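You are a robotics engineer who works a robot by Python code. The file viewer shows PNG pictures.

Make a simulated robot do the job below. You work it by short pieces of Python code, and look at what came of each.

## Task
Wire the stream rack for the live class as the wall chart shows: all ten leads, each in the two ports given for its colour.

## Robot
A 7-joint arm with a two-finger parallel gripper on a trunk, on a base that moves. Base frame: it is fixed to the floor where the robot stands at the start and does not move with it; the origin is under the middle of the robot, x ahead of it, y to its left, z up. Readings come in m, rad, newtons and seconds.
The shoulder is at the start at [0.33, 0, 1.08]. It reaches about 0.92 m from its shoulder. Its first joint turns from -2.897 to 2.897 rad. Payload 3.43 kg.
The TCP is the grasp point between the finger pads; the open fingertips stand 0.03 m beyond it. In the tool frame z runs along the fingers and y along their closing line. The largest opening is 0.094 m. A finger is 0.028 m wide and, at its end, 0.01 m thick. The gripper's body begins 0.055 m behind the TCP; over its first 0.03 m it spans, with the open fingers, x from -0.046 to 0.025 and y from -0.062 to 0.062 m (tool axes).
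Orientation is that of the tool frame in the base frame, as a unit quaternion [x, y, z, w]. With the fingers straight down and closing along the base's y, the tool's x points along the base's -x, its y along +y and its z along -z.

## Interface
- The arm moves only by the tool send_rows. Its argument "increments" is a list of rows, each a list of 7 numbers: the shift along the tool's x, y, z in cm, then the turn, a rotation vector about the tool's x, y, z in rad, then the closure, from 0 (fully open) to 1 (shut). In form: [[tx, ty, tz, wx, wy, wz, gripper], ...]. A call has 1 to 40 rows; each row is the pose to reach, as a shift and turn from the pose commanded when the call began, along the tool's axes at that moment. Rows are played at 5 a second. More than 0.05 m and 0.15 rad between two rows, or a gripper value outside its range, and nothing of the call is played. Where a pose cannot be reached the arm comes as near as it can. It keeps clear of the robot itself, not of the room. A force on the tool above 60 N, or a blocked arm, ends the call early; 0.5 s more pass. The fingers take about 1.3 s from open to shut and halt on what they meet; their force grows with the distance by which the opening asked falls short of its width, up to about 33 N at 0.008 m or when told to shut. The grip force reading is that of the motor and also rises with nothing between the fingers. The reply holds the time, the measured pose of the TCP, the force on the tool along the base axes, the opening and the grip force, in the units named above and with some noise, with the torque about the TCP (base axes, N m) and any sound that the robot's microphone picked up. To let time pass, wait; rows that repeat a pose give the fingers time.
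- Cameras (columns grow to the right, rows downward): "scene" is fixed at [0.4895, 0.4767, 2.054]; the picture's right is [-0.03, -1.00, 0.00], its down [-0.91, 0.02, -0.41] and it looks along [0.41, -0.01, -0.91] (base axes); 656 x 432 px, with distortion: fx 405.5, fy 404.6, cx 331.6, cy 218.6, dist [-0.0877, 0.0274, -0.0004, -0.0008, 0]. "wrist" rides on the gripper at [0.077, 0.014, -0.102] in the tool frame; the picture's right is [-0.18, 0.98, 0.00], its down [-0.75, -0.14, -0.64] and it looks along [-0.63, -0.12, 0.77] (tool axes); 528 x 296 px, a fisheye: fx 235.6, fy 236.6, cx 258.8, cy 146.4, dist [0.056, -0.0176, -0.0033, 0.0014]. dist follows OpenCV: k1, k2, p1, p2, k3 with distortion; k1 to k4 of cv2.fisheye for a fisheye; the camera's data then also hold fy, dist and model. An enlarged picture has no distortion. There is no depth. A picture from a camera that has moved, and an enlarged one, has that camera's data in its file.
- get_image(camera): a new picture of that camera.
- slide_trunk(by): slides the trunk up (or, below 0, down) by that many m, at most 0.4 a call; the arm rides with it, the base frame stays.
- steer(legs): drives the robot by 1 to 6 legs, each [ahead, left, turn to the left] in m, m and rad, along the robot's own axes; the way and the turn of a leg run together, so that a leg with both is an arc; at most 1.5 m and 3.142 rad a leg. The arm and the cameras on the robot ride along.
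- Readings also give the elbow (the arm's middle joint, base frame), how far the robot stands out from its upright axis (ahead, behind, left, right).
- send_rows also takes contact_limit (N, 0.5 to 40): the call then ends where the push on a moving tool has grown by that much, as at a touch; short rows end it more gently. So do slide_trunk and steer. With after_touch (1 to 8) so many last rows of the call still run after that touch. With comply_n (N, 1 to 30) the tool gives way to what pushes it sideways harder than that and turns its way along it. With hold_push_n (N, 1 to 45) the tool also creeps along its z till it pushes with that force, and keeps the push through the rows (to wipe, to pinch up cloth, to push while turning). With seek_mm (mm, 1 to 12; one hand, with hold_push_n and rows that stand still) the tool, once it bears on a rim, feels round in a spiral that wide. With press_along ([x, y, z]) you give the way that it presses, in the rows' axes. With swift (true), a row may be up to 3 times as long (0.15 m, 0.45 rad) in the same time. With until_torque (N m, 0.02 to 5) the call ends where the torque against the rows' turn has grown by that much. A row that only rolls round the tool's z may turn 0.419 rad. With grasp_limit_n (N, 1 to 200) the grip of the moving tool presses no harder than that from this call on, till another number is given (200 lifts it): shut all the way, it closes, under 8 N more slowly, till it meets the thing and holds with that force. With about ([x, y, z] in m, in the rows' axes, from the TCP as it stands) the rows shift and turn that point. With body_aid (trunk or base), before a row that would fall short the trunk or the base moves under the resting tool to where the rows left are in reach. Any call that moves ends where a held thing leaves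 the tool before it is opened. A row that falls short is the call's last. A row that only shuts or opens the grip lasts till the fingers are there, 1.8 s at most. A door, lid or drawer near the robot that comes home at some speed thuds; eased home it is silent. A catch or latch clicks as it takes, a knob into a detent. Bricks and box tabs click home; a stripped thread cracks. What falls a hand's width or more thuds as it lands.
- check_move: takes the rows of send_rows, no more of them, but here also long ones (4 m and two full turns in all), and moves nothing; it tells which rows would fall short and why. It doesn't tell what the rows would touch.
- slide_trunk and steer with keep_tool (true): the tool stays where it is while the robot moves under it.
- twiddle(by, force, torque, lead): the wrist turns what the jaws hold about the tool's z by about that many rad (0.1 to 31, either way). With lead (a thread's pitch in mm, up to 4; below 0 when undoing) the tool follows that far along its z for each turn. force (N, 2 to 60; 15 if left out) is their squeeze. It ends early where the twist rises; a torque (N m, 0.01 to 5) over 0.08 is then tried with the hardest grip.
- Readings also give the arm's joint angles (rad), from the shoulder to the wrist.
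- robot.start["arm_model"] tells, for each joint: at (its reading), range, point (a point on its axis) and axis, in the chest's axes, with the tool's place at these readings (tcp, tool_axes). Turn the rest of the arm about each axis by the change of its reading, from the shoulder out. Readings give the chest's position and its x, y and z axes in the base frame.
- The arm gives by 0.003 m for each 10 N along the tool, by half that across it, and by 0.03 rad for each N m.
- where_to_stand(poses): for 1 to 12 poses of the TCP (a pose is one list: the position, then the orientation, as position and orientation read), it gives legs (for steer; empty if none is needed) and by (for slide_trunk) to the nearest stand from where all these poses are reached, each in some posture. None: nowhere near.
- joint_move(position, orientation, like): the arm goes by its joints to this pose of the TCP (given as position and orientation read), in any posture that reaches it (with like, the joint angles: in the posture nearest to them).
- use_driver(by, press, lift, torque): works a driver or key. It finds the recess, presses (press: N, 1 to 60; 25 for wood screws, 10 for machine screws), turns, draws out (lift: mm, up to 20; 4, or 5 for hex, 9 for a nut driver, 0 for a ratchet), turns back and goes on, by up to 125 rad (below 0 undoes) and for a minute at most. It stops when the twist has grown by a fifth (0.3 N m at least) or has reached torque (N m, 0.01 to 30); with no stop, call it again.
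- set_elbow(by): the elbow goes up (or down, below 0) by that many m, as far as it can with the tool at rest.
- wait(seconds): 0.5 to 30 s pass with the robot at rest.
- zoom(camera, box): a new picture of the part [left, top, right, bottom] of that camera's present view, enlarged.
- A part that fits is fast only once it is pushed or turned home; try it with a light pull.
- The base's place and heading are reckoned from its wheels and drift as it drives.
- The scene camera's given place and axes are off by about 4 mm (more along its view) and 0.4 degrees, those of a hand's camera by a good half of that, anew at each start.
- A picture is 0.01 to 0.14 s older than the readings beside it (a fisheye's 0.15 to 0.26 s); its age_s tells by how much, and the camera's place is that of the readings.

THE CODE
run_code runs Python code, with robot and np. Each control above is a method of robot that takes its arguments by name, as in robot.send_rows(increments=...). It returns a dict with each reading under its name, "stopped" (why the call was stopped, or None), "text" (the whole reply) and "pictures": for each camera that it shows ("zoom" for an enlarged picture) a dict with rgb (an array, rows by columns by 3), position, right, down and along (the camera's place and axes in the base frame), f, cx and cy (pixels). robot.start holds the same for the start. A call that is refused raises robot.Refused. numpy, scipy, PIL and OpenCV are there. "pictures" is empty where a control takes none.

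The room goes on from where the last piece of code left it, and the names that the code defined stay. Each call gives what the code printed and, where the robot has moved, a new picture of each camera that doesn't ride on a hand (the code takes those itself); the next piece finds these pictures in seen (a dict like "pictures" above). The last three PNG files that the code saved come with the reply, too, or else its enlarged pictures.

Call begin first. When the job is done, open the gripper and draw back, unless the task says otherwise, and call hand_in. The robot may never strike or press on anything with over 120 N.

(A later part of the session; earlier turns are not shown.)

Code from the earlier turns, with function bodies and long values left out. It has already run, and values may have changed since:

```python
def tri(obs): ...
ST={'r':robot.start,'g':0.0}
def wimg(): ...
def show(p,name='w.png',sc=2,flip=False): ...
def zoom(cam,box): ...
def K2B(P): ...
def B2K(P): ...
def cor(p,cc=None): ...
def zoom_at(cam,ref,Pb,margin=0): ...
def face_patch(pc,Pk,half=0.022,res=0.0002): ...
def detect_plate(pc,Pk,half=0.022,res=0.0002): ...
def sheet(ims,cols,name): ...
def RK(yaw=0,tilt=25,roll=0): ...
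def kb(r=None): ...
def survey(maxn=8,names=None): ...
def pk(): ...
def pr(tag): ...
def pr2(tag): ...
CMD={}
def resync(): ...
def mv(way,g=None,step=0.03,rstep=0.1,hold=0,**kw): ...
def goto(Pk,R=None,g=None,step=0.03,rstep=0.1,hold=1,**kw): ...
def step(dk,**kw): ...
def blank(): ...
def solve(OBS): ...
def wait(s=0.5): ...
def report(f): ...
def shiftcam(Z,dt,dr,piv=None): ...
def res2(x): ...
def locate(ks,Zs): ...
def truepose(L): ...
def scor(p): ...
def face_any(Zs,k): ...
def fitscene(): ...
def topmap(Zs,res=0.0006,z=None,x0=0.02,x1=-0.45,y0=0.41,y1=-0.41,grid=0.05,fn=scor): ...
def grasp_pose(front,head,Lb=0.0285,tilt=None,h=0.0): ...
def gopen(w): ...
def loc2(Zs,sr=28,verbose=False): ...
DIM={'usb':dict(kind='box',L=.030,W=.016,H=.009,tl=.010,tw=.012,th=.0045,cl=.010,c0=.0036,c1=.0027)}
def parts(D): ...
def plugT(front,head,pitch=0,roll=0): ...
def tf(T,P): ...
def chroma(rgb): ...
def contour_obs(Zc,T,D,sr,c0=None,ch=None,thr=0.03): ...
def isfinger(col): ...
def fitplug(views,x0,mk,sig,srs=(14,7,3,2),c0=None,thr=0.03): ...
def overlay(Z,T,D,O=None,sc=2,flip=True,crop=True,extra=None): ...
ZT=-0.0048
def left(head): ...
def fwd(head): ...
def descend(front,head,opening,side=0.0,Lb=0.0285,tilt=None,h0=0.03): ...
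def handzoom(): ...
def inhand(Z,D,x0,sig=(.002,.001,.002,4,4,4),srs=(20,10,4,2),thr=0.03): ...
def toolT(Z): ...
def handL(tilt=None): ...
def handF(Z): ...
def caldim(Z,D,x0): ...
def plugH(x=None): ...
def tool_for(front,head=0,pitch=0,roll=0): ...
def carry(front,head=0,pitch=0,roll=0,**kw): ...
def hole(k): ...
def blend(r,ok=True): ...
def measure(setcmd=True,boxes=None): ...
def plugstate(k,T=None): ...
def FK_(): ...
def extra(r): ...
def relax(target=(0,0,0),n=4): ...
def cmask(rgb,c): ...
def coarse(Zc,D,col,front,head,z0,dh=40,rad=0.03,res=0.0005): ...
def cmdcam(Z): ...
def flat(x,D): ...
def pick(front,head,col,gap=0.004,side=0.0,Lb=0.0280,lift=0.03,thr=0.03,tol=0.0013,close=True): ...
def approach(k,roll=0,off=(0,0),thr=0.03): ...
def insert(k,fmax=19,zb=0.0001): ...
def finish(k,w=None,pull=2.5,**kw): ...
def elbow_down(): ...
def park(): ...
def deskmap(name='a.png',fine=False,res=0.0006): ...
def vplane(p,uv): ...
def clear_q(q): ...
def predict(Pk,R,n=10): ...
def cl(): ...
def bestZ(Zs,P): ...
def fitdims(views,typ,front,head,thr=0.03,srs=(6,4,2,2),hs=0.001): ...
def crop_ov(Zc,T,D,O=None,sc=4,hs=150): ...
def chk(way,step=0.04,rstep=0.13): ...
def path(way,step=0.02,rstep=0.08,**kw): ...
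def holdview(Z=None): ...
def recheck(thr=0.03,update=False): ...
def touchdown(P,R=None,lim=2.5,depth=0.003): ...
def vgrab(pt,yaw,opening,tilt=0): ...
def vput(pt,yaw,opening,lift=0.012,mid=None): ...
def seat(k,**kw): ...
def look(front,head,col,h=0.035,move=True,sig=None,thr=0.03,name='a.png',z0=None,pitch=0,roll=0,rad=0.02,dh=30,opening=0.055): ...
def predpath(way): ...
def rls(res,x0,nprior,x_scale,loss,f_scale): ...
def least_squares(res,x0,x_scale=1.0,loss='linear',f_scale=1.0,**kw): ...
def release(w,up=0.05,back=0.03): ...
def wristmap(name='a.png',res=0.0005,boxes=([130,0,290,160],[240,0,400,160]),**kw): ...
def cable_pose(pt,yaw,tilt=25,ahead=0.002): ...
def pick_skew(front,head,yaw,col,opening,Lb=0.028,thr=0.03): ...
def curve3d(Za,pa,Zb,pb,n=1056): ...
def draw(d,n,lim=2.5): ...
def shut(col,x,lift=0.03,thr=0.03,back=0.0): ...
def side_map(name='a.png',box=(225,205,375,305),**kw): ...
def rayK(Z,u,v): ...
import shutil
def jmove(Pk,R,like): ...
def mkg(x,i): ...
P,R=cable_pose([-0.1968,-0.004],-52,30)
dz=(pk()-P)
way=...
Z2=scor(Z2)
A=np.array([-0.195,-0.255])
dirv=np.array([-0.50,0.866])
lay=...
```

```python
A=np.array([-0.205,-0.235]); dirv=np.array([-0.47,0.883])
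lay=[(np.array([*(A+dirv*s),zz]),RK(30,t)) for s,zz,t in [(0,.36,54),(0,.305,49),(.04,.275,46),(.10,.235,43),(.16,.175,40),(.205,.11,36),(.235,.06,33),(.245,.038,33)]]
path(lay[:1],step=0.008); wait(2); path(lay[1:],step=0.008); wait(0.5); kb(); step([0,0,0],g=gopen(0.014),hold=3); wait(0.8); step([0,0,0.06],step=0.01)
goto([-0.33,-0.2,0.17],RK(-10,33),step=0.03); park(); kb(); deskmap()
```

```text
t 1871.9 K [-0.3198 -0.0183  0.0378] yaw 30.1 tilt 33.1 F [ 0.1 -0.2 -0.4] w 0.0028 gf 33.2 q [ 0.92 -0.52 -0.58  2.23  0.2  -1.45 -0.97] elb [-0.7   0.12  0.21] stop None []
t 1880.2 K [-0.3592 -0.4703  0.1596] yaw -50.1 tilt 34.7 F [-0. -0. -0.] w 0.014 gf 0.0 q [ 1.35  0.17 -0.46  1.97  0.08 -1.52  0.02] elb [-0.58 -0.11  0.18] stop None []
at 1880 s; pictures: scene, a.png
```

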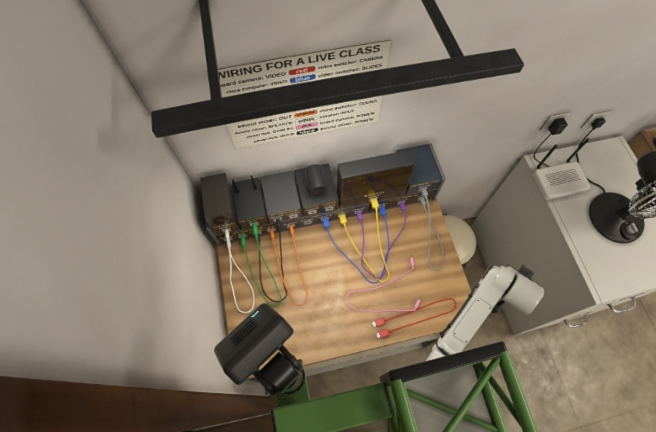

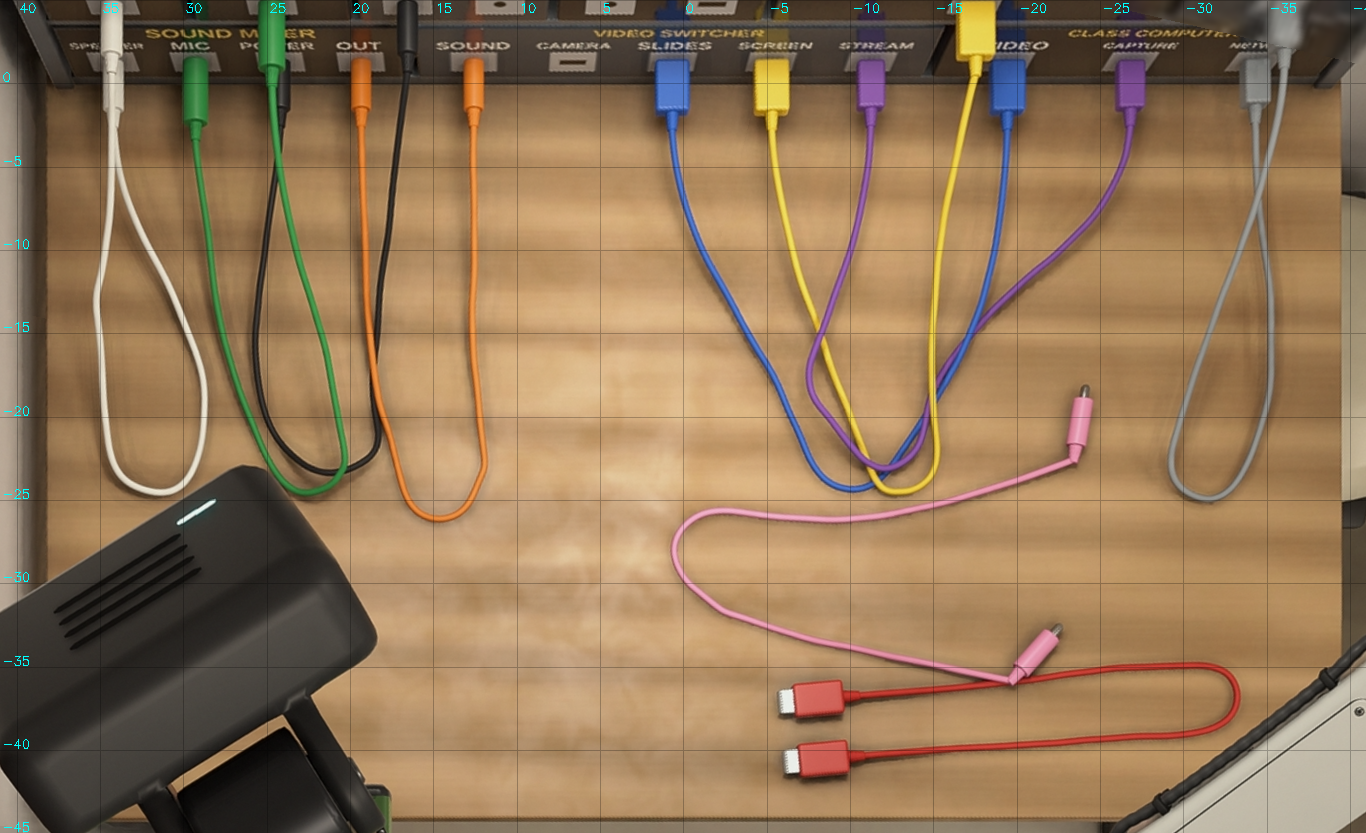

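```python
P,R=cable_pose([-0.370,-0.333],0,30)
plan=[(P+[0,0,0.06],R),(P,R),(np.array([-0.37,-0.25,0.17]),RK(0,38)),(np.array([-0.33,-0.17,0.31]),RK(0,52)),(np.array([-0.2,-0.10,0.36]),RK(-30,55)),(np.array([-0.10,0.04,0.34]),RK(-85,55)),(np.array([-0.08,0.075,0.31]),RK(-90,52)),(np.array([-0.19,0.075,0.24]),RK(-90,45)),(np.array([-0.30,0.075,0.12]),RK(-90,38)),(np.array([-0.39,0.075,0.045]),RK(-90,33))]
predpath(plan); print(chk(plan,step=0.05,rstep=0.15))
plan2=plan[:4]+[(np.array([-0.2,-0.10,0.36]),RK(40,50)),(np.array([-0.08,0.055,0.31]),RK(90,45))]
goto(P+[0,0,0.09],R,step=0.03); goto(P+[0,0,0.035],R,g=gopen(0.013),hold=3); wait(0.7); kb()
w=wristmap('a.png',res=0.0002,x0=-0.31,x1=-0.43,y0=-0.26,y1=-0.39,grid=0.01,z=ZT+0.002)
```

```text
[-0.375 -0.333  0.088] [ 1.42 -0.06 -0.43  2.1   0.42 -1.73 -0.87] 0.0 [0.636 0.669 0.349 0.104]
   [-0.375 -0.333  0.028] [ 1.43 -0.09 -0.42  1.94  0.4  -1.57 -0.96] 0.0 [0.637 0.669 0.338 0.103]
   [-0.37 -0.25  0.17] [ 1.4  -0.22 -0.47  2.47  0.45 -1.83 -0.75] 0.0 [0.548 0.586 0.288 0.104]
   [-0.33 -0.17  0.31] [ 1.47 -0.24 -0.83  2.57  0.41 -1.93 -0.43] 0.1322 [0.486 0.505 0.275 0.107]
   [-0.2  -0.1   0.36] [ 1.02  0.4  -1.4   2.49 -0.4  -1.94  0.74] 0.0 [0.31  0.39  0.272 0.106]
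   [-0.1   0.04  0.34] [-0.64  0.73  0.27  1.33 -1.28 -2.01  1.3 ] 0.007 [0.101 0.246 0.186 0.145]
   [-0.08   0.075  0.31 ] [-0.71  0.83  0.41  1.09 -1.28 -2.01  1.52] 0.0002 [0.069 0.219 0.159 0.227]
   [-0.19   0.075  0.24 ] [-1.09  0.58  0.75  1.52 -1.27 -2.01  1.47] 0.0014 [0.07  0.22  0.15  0.182]
   [-0.3    0.075  0.12 ] [-1.78  0.32  1.3   1.74 -1.   -2.01  1.74] 0.0011 [0.081 0.227 0.155 0.127]
   [-0.39   0.075  0.045] [-2.48  0.43  2.01  1.82 -0.93 -1.83  1.89] 0.0 [0.096 0.235 0.215 0.12 ]
('would fall short: row 15, 16, 17, 18, 19, 20, 21, 22, 23, 24, 25, 26, 27, 28, 29, 30, 31, 32, 33, 34, 35, 36, 37, 38, 39 (row 15: joint 3, 4 at its end (1 is at the shoulder); short by 0.011 m and 0.017 rad; another posture of the arm reaches the last pose; with body_aid the robot looks for a place from which the rows are in reach)', 39)
t 1884.3 K [-0.3741 -0.3336  0.0628] yaw -0.1 tilt 30.1 F [ 0.1 -0.   0. ] w 0.0127 gf 0.1 q [ 1.37 -0.08 -0.37  2.04  0.41 -1.66 -0.9 ] elb [-0.6  -0.02  0.17] stop None []
at 1884 s; pictures: scene, a.png
```

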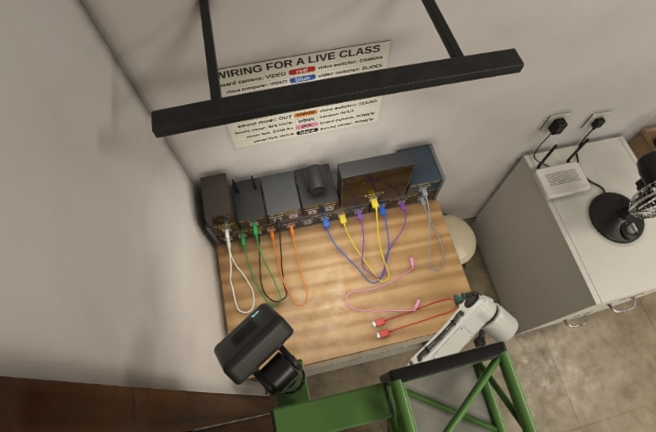

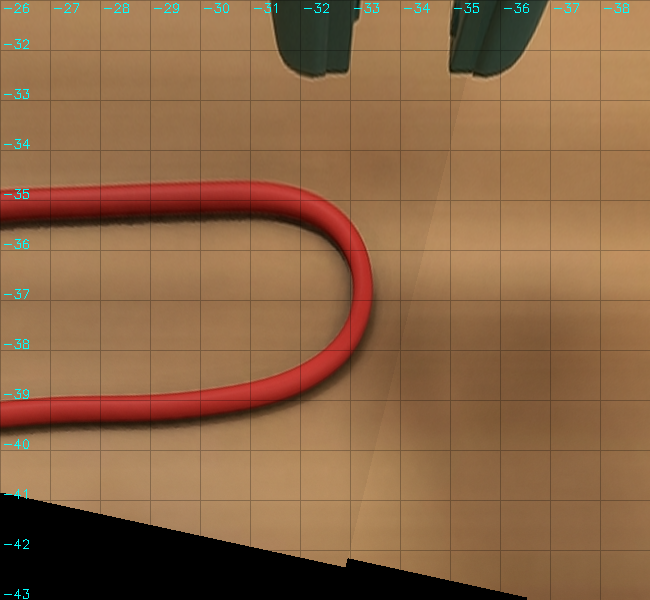

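```python
P1,R1=grasp_pose([-0.371,-0.066],93); P2,R2=grasp_pose([-0.407,-0.069],93)
way=[(np.array([-0.36,-0.25,0.11]),RK(40,25)),(P1+[0,0,0.05],R1)]
plan=[(P1,R1),(P2,R2),(np.array([-0.37,-0.05,0.08]),R1),(np.array([-0.34,0.05,0.12]),RK(75,22)),(np.array([-0.25,0.05,0.15]),RK(35,22)),(np.array([-0.09,-0.006,0.13]),RK(0,22))]
predpath(way+plan); print(chk(way+plan,step=0.05,rstep=0.15))
```

```text
[-0.36 -0.25  0.11] [ 1.26 -0.03 -0.44  2.18  0.49 -2.01 -1.27] 0.0236 [0.601 0.606 0.345 0.104]
   [-0.37  -0.093  0.078] [ 0.44 -0.19 -0.09  2.24  0.41 -2.01 -1.76] 0.0599 [0.462 0.494 0.319 0.103]
   [-0.37  -0.093  0.028] [ 0.08 -0.24  0.2   2.12  0.45 -1.98 -1.75] 0.0 [0.461 0.487 0.327 0.105]
   [-0.406 -0.096  0.028] [ 0.1  -0.33  0.21  2.19  0.46 -1.97 -1.78] 0.0 [0.461 0.487 0.339 0.107]
   [-0.37 -0.05  0.08] [-0.16 -0.28  0.28  2.31  0.52 -2.01 -1.5 ] 0.0158 [0.418 0.445 0.339 0.109]
   [-0.34  0.05  0.12] [-0.28 -0.26  0.04  2.42  0.37 -1.95 -0.9 ] 0.0 [0.317 0.331 0.357 0.108]
   [-0.25  0.05  0.15] [-0.26 -0.07 -0.04  2.3   0.12 -1.87 -0.26] 0.0 [0.286 0.296 0.335 0.103]
   [-0.09  -0.006  0.13 ] [-0.2   0.28  0.03  1.76 -0.07 -1.66  0.15] 0.0 [0.288 0.301 0.314 0.104]
('every row is in reach', 30)
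at 1884 s; pictures: scene
```

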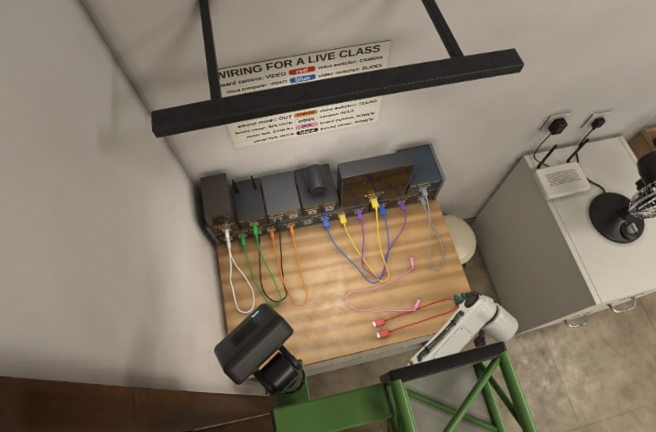

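```python
path(way,step=0.02,rstep=0.09); kb(); cl()
xl=look([-0.371,-0.066],93,'red',opening=0.03,rad=0.008,dh=12,h=0.04); fr,hd=flat(xl,DIM['hdmi']); print(fr,hd); kb()
```

```text
t 1892.3 K [-0.3695 -0.0917  0.0762] yaw 93.3 tilt 22.1 F [ 0.2 -1.   0.4] w 0.0127 gf 0.1 q [-1.06 -0.72  0.91  2.31  0.92 -1.64 -1.16] elb [-0.7  -0.23  0.25] stop None []
clear wrist/body/elbow/elbow-z [0.464 0.488 0.552 0.182]
look score 0.89 front [-0.3689 -0.0644] z-flat -0.2 mm head/pitch/roll [94.4 -1.4 -1.1] (187, 0.33, 0.95)
[-0.3689 -0.0646] 94.40923327624972
t 1893.9 K [-0.3704 -0.0929  0.0685] yaw 93.3 tilt 22.1 F [ 0.3 -0.  -0.1] w 0.0299 gf 0.0 q [-1.06 -0.72  0.9   2.29  0.91 -1.62 -1.18] elb [-0.7  -0.23  0.25] stop None []
at 1894 s; pictures: scene, a.png
```

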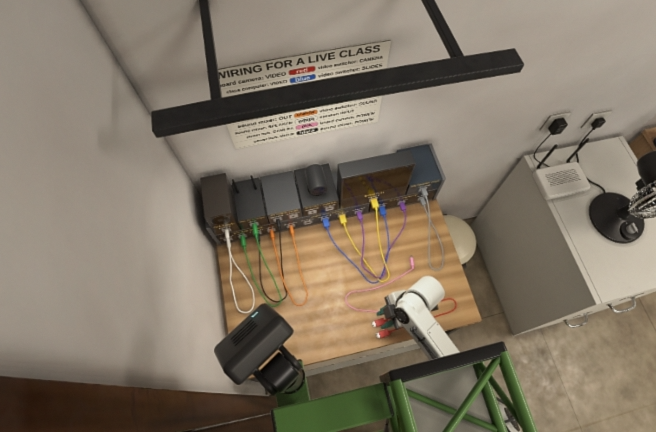

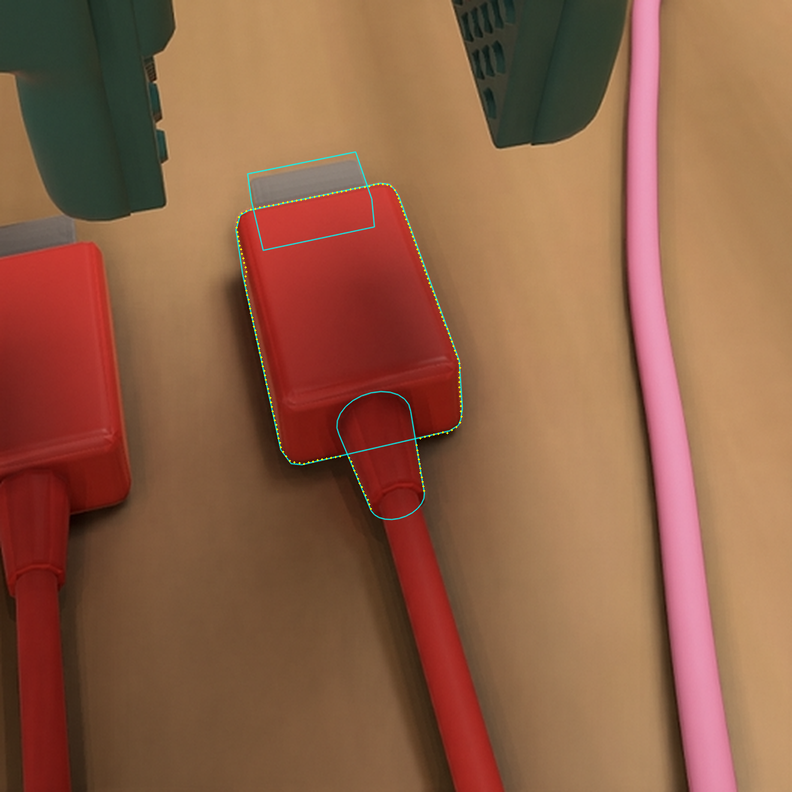

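```python
pick(fr,hd,'red',gap=0.0028,Lb=0.029); shutil.copy('a.png','c.png')
if 0.017<ST['r']['gripper_width']<0.021:
    way=[tool_for([-0.37,-0.02,0.045],92,0,0),tool_for([-0.345,0.085,0.08],75,0,0),tool_for([-0.25,0.09,0.13],35,0,0),tool_for([-0.11,0.02,0.12],5,0,0)]
    print(chk(way))
    if path(way,step=0.012,rstep=0.07): wait(0.6); kb(); cl(); Wa=wimg(); show(Wa,'b.png',flip=True); side_map('a.png',box=(270,215,470,350),y1=-0.35,y0=0.2,x0=-0.02,x1=-0.46)
```

```text
t 1898.5 K [-0.3671 -0.0932  0.0283] yaw 94.6 tilt 21.9 F [-0.8  0.2  1.2] w 0.0249 gf 0.1 q [-1.07 -0.7   0.85  2.17  0.87 -1.54 -1.24] elb [-0.7  -0.22  0.25] stop None []
above touch height by [-0.0003 -0.0015  0.    ]
astride [29.6 -2.5  5.5] [-3.3 -0.1 -2.5] (132, 0.23, 0.71)
t 1900.4 K [-0.3671 -0.0933  0.0283] yaw 94.3 tilt 21.8 F [-0.4 -0.2  0.8] w 0.0189 gf 33.1 q [-1.07 -0.7   0.85  2.18  0.86 -1.54 -1.24] elb [-0.7  -0.22  0.25] stop None []
t 1902.3 K [-0.3659 -0.0919  0.0572] yaw 94.2 tilt 21.8 F [ 0.1 -0.2 -0.5] w 0.0189 gf 32.8 q [-1.07 -0.71  0.89  2.26  0.89 -1.6  -1.2 ] elb [-0.7  -0.23  0.25] stop None []
held [30.  -0.7  5.5] [-0.1 -0.5 -0.2] (116, 0.15, 0.88)
('every row is in reach', 16)
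t 1912.0 K [-0.1377  0.0177  0.147 ] yaw 5.1 tilt 22.1 F [ 0.1 -0.  -0.5] w 0.0189 gf 32.8 q [-0.86  0.26  0.73  1.94 -0.19 -1.74 -0.05] elb [-0.52  0.06  0.19] stop None []
clear wrist/body/elbow/elbow-z [0.288 0.319 0.262 0.125]
at 1912 s; pictures: scene, c.png, b.png, a.png
```

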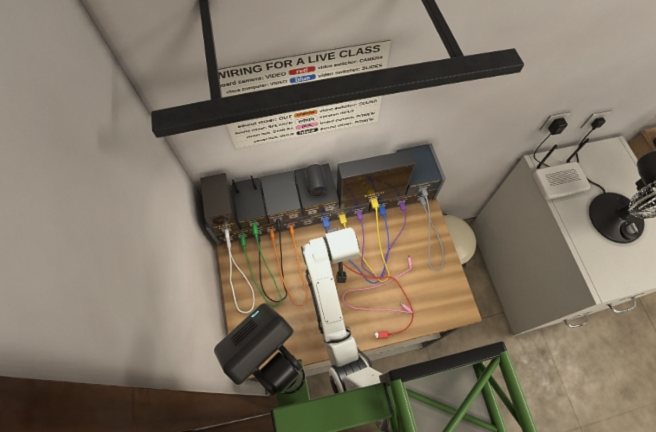

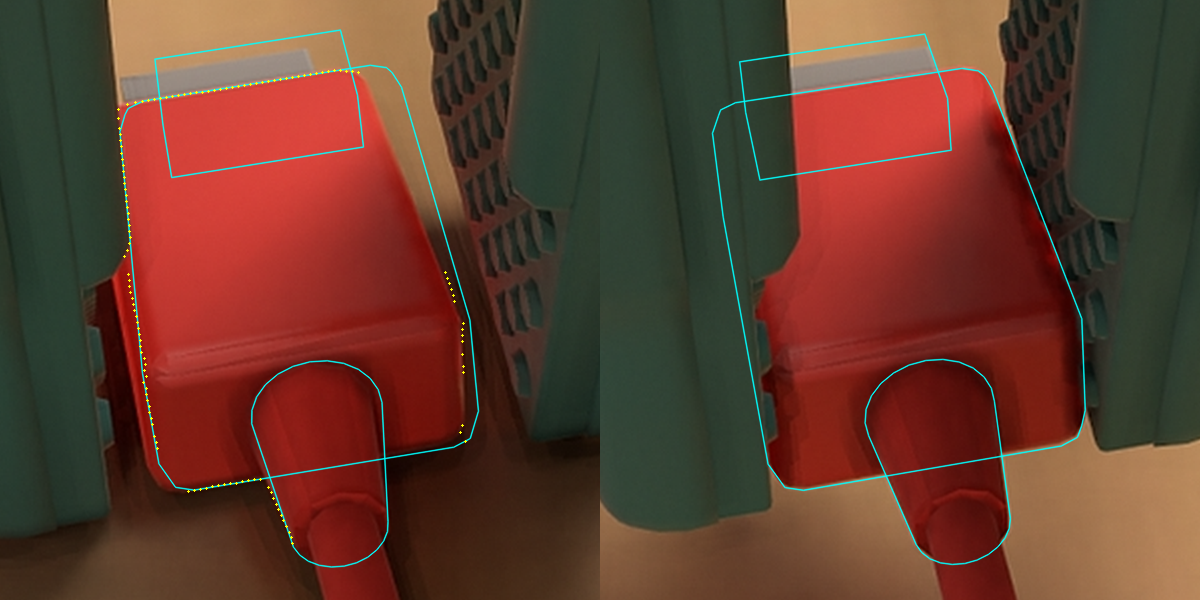

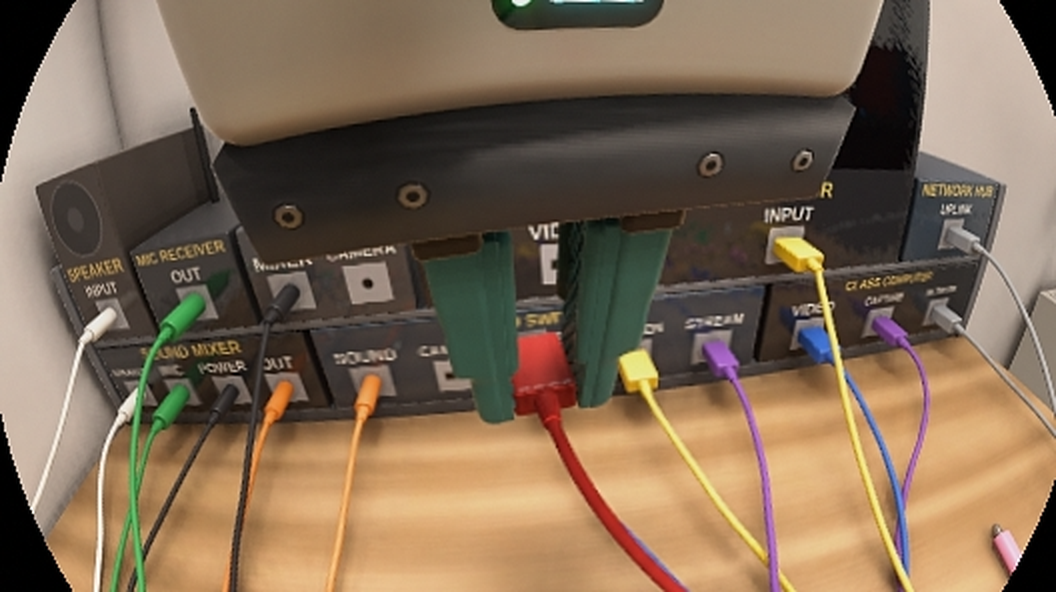

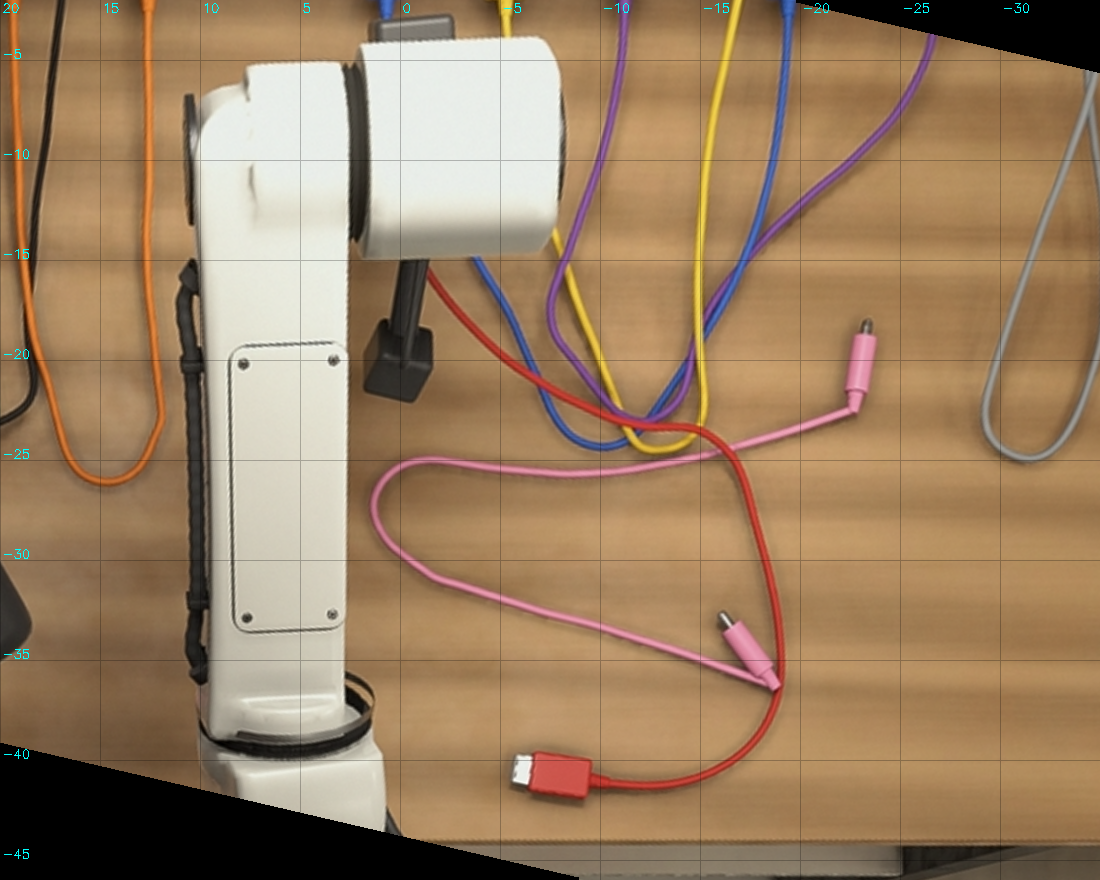

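```python
carry([-0.09,-0.05,0.13],-25,0,0,step=0.012); wait(0.7); kb(); Wa=wimg(); show(Wa,'b.png',flip=True)
Hs=zoom('scene',[297,160,337,200]); show(Hs,'c.png',sc=1.5)
pb=np.array([K2B([xx,yy,zz]) for xx in(-0.03,0.05) for yy in(-0.01,0.06) for zz in(0.13,0.22)])
Hw=zoom_at('wrist',cor(Wa),pb); show(Hw,'a.png',sc=1.5); print(Hs['rgb'].shape,Hw['rgb'].shape)
```

```text
t 1914.3 K [-0.1147 -0.0367  0.1585] yaw -25.0 tilt 21.8 F [-0.4 -0.2 -0.1] w 0.019 gf 33.0 q [-0.78  0.39  0.77  1.81 -0.43 -1.71  0.29] elb [-0.48  0.08  0.22] stop None []
(437, 656, 3) (528, 528, 3)
at 1914 s; pictures: scene, b.png, c.png, a.png
```

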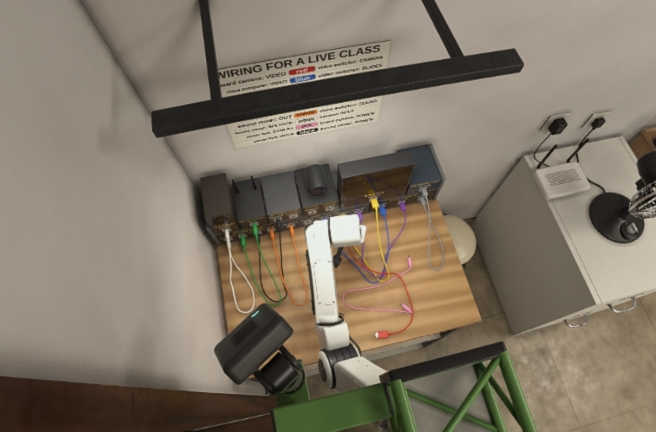

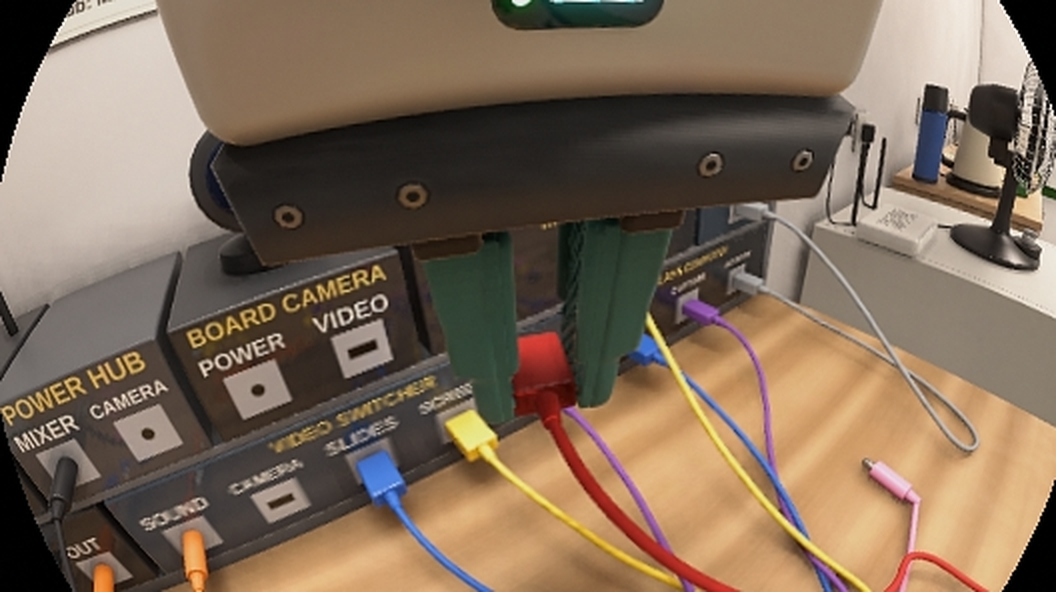

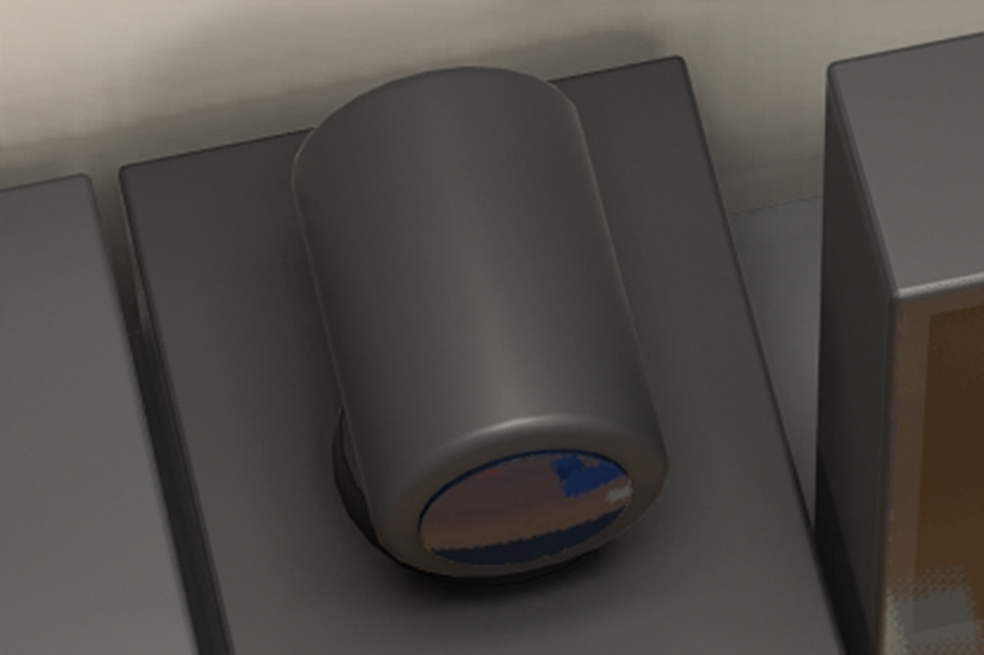

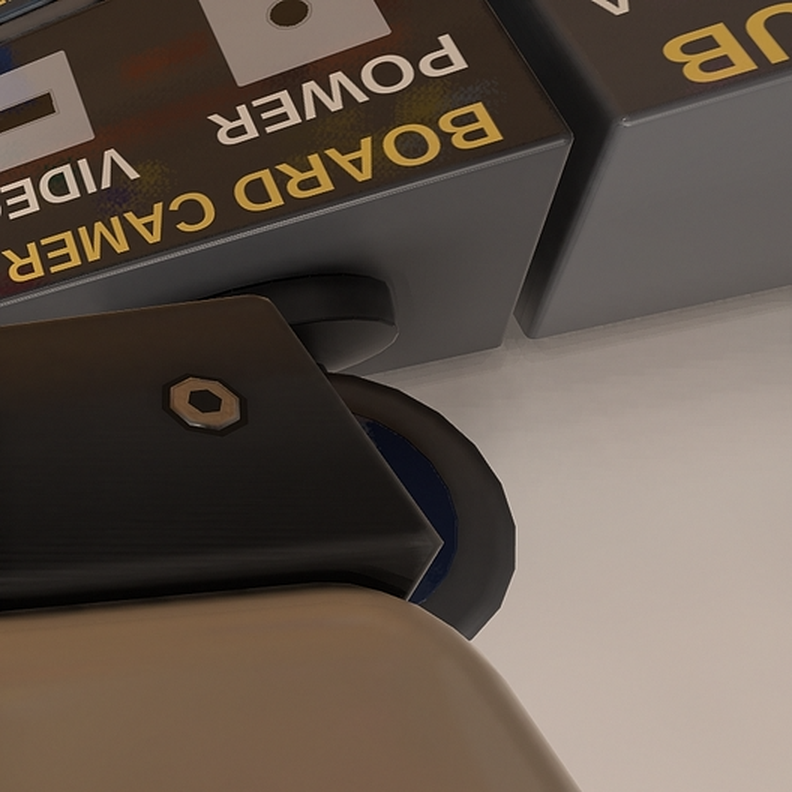

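```python
X,er=tri([(scor(Hs),np.array([419,527])/1.5),(cmdcam(Hw),np.array([457,510])/1.5)]); print(B2K(X),er)
```

```text
[0.0182 0.0415 0.1983] [array([-1.9409,  0.7172]), array([-2.4358,  0.6764])]
at 1914 s; pictures: none, as the robot has not moved
```

```python
way=[tool_for([-0.05,-0.006,0.104],0,0,0)]
if path(way,step=0.012): kb(); approach('cam_vid'); show(wimg(),'b.png',flip=True)
```

```text
t 1916.1 K [-0.0794 -0.0051  0.1307] yaw -0.0 tilt 21.9 F [ 0.2  0.1 -0.8] w 0.0189 gf 32.6 q [-0.69  0.42  0.69  1.69 -0.25 -1.62 -0.08] elb [-0.46  0.07  0.22] stop None []
  tip-hole mm [-13.7   -0.06   0.3 ] gap 22.70 head/pitch/roll [-0.1  0.   0.2] fix (37, ['cam_pow', 'cam_vid', 'sw_cam', 'sw_scr', 'sw_sli', 'sw_str']) 0.011 F [0.2 0.1 0.1]
  in hand [30.1 -0.5  5.5] [ 0.4 -0.  -0.1] (136, 0.2, 0.83)
  tip-hole mm [-3.29 -0.27  0.37] gap 12.29 head/pitch/roll [-0.  -0.1 -0.3] fix (40, ['cam_pow', 'cam_vid', 'sw_cam', 'sw_scr', 'sw_sli', 'sw_str']) 0.01 F [-0.1 -0.6 -0.3]
  tip-hole mm [-1.62 -0.51 -0.57] gap 10.62 head/pitch/roll [-0.1  0.   0.2] fix (40, ['cam_pow', 'cam_vid', 'sw_cam', 'sw_scr', 'sw_sli', 'sw_str']) 0.011 F [-0.1  0.  -0.5]
  tip-hole mm [-1.21  0.56 -0.01] gap 10.21 head/pitch/roll [-0.1  0.   0.2] fix (40, ['cam_pow', 'cam_vid', 'sw_cam', 'sw_scr', 'sw_sli', 'sw_str']) 0.012 F [-0.3  0.1 -0.4]
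  tip-hole mm [-2.09 -0.15 -0.08] gap 11.09 head/pitch/roll [-0.  -0.1 -0.3] fix (41, ['cam_pow', 'cam_vid', 'sw_cam', 'sw_scr', 'sw_sli', 'sw_str']) 0.012 F [-0.1  0.  -0.3]
at 1922 s; pictures: scene, a.png, b.png
```

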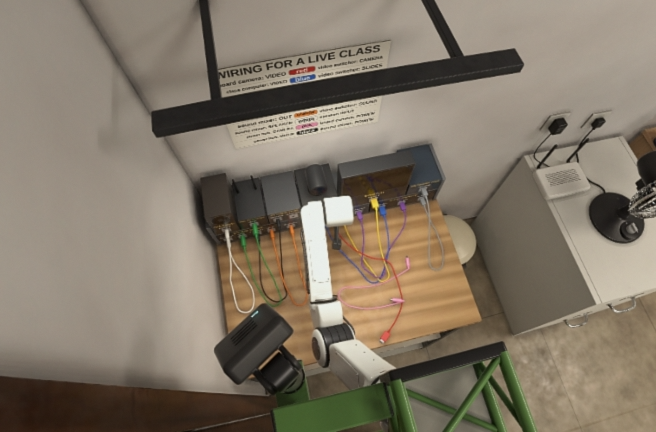

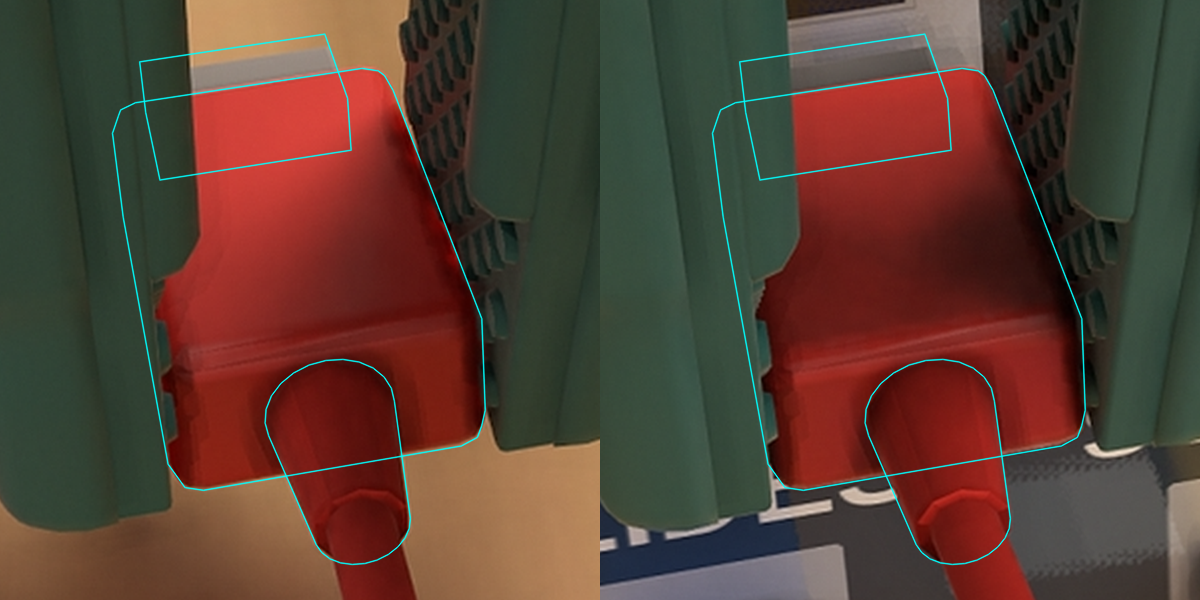

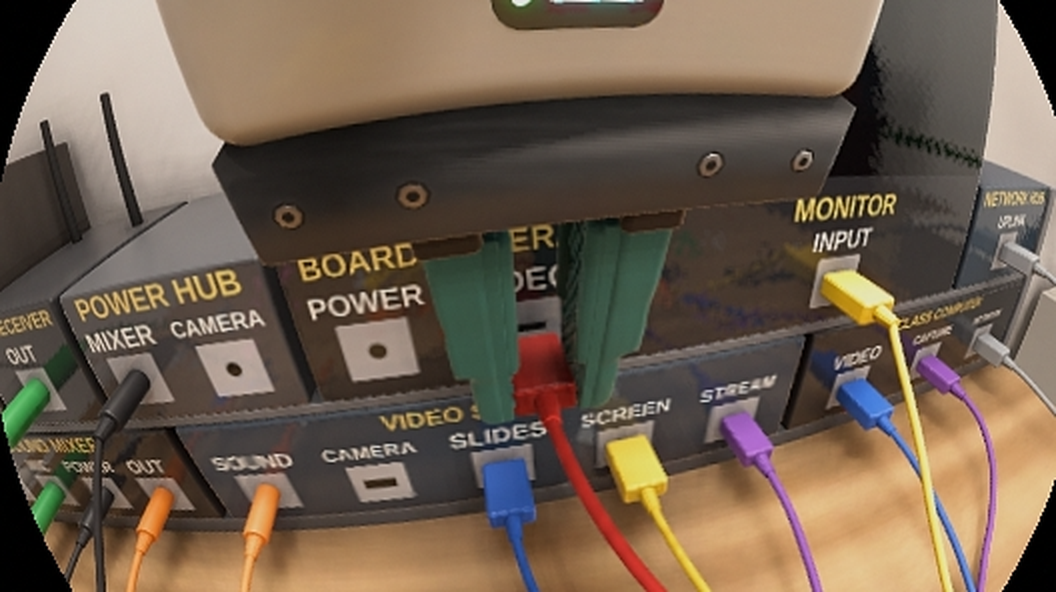

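```python
ok=seat('cam_vid'); print(ok); show(wimg(),'c.png',flip=True)
if ok: goto([-0.13,-0.02,0.19],step=0.015); goto([-0.22,-0.2,0.19],RK(-15,28),step=0.03); park(); kb(); deskmap()
```

```text
tip-hole mm [ 2.52 -0.44  0.07] gap 6.48 head/pitch/roll [-0.1 -0.3 -0.3] fix (39, ['cam_pow', 'cam_vid', 'sw_cam', 'sw_scr', 'sw_sli', 'sw_str']) 0.011 F [-5.6  0.2  1.7]
  log [[-0.2, 0.0, -0.7], [-1.5, 0.1, 0.8], [-2.9, 0.2, 1.1], [-5.7, 0.0, 1.8], [-6.9, 1.0, 2.5], [-8.6, 0.9, 2.6], [-11.0, 1.8, 3.3], ([-9.6, 1.2, 1.4], ['heard: snap']), [-9.3, 1.4, 2.1], [-13.2, 1.6, 2.7], [-16.9, 0.9, 3.6], [-19.5, 1.0, 4.2]]
  tip-hole mm [ 9.05 -0.37 -0.04] gap -0.05 head/pitch/roll [-0.1 -1.1 -0.3] fix (36, ['cam_pow', 'sw_cam', 'sw_scr', 'sw_sli', 'sw_str']) 0.012 F [-20.    1.    3.9]
  in hand [30.  -0.5  5.5] [ 0.2 -0.4 -0. ] (134, 0.32, 0.9)
(['heard: snap'], np.float64(5.281784837690012e-05))
  relaxed [-0.4 -0.1  0.8] []
  relaxed [ 2.9 -0.8  0.8] []
  tip-hole mm [ 9.05 -0.34  0.08] gap -0.05 head/pitch/roll [-0.1  0.1 -0.3] fix (36, ['cam_pow', 'sw_cam', 'sw_scr', 'sw_sli', 'sw_str']) 0.013 F [ 3.  -1.3  1.2]
  relaxed [-1.4  0.1  0.7] []
t 1946.8 K [-0.0272 -0.0047  0.1272] yaw 0.0 tilt 21.7 F [-0.2  0.4  0. ] w 0.0299 gf 0.0 q [-0.59  0.56  0.65  1.47 -0.31 -1.52 -0.11] elb [-0.42  0.08  0.25] stop None []
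t 1949.4 K [-0.0585 -0.0049  0.1777] yaw 0.0 tilt 21.7 F [ 0.1 -0.3 -0.3] w 0.0299 gf 0.1 q [-0.64  0.53  0.66  1.67 -0.32 -1.7  -0.13] elb [-0.43  0.09  0.24] stop None []
True
t 1955.5 K [-0.3601 -0.4702  0.1632] yaw -50.0 tilt 35.1 F [-0.3  0.2  0. ] w 0.0299 gf 0.1 q [ 0.08  0.4   1.08  1.93 -0.15 -1.53 -0.41] elb [-0.46 -0.07  0.21] stop None []
at 1955 s; pictures: scene, b.png, c.png, a.png
```

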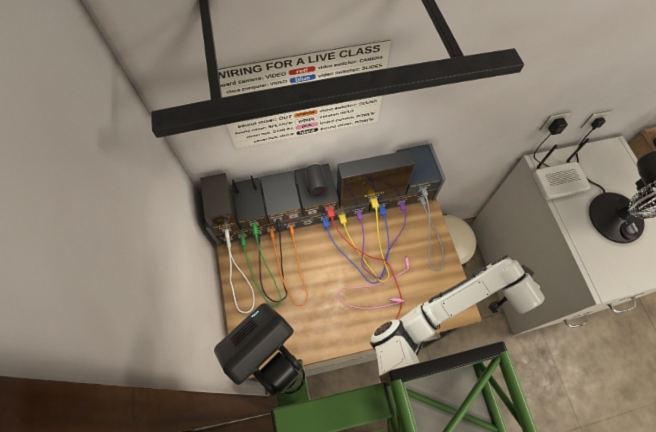

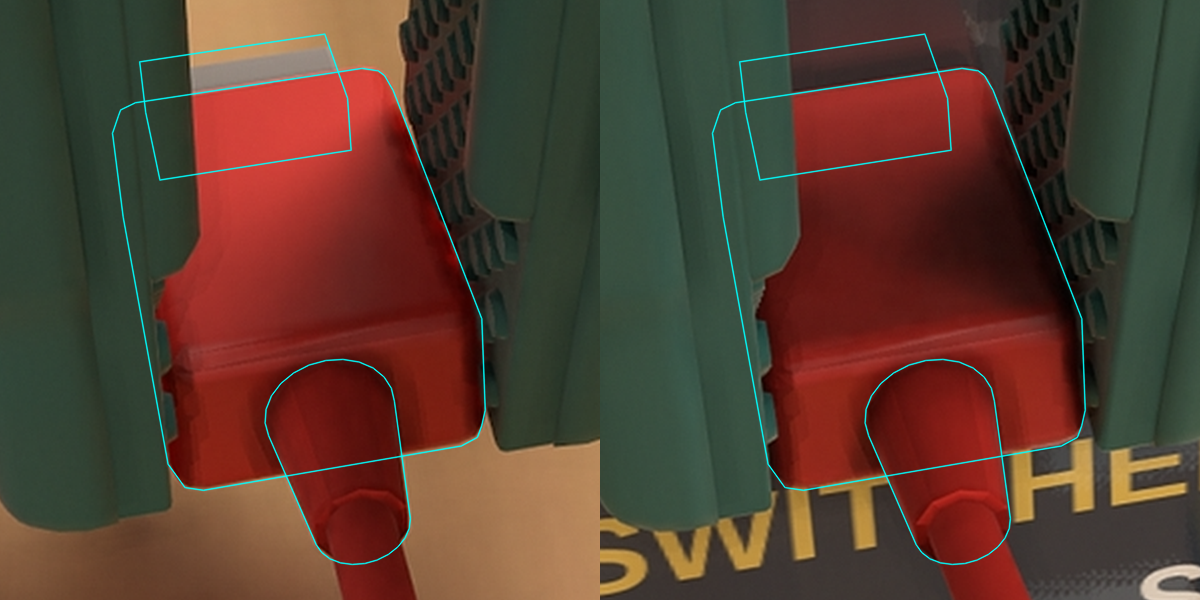

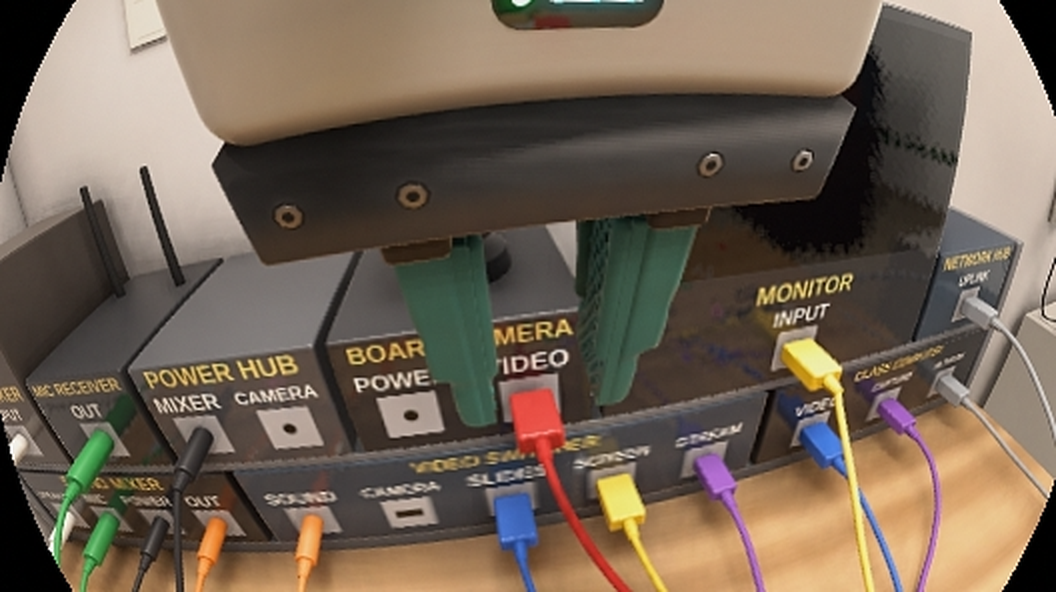

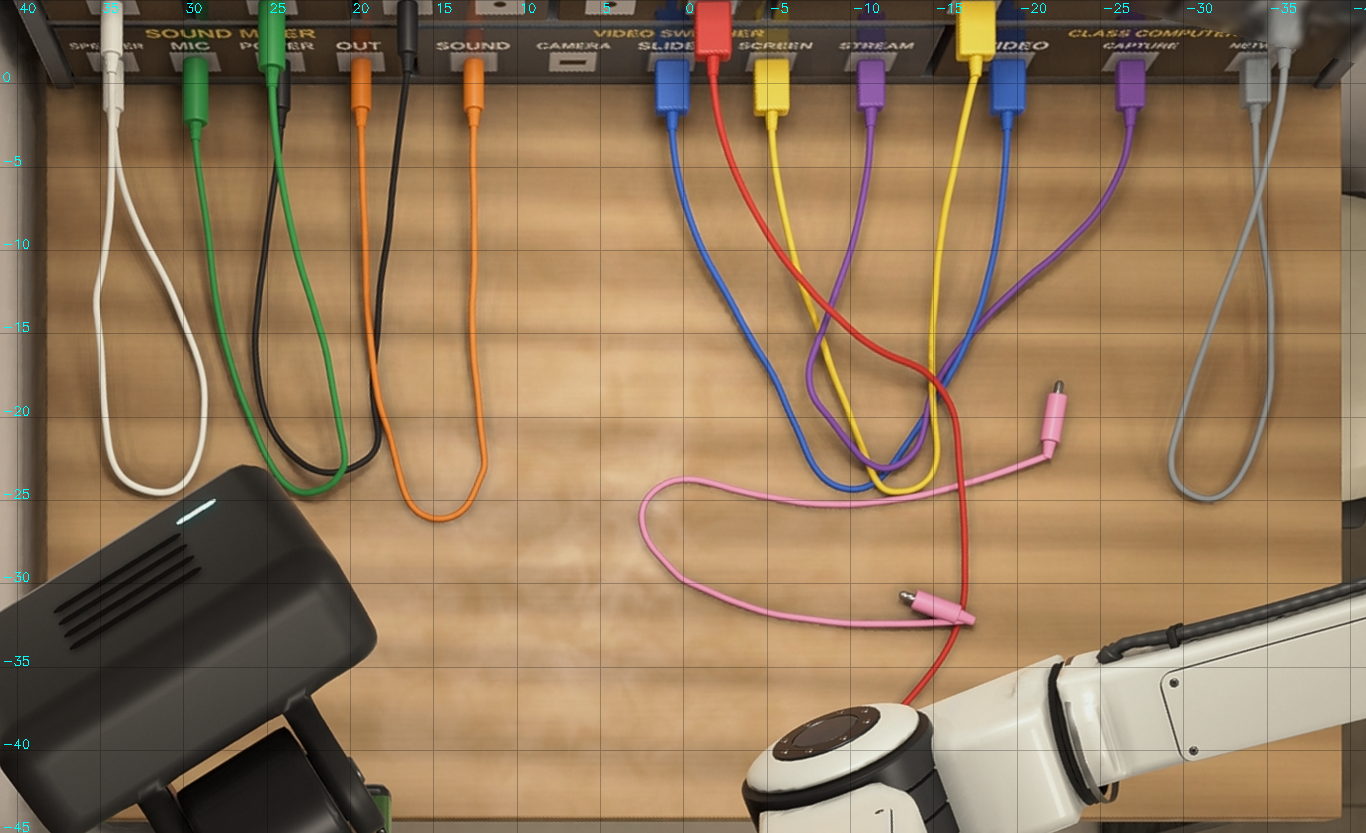

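```python
P1,R1=grasp_pose([-0.412,-0.078],122)
way=[(np.array([-0.36,-0.30,0.13]),RK(10,28)),(np.array([-0.37,-0.18,0.10]),RK(70,24))]
way2=[(P1+[0,0,0.045],R1)]
print(chk(way)); path(way,step=0.025,rstep=0.1); kb(); print(chk(way2+[(P1,R1)])); wait(0.5); show(wimg(),'b.png',flip=True); side_map('a.png',box=(330,280,440,360),y1=-0.25,y0=0.05,x0=-0.25,x1=-0.47)
```

```text
('every row is in reach', 18)
t 1960.7 K [-0.3705 -0.1799  0.1009] yaw 70.1 tilt 24.1 F [ 0.4 -1.  -0.2] w 0.0299 gf 0.0 q [-0.73 -0.5   1.08  2.28  0.9  -1.84 -1.17] elb [-0.72 -0.15  0.21] stop None []
('every row is in reach', 9)
at 1961 s; pictures: scene, b.png, a.png
```

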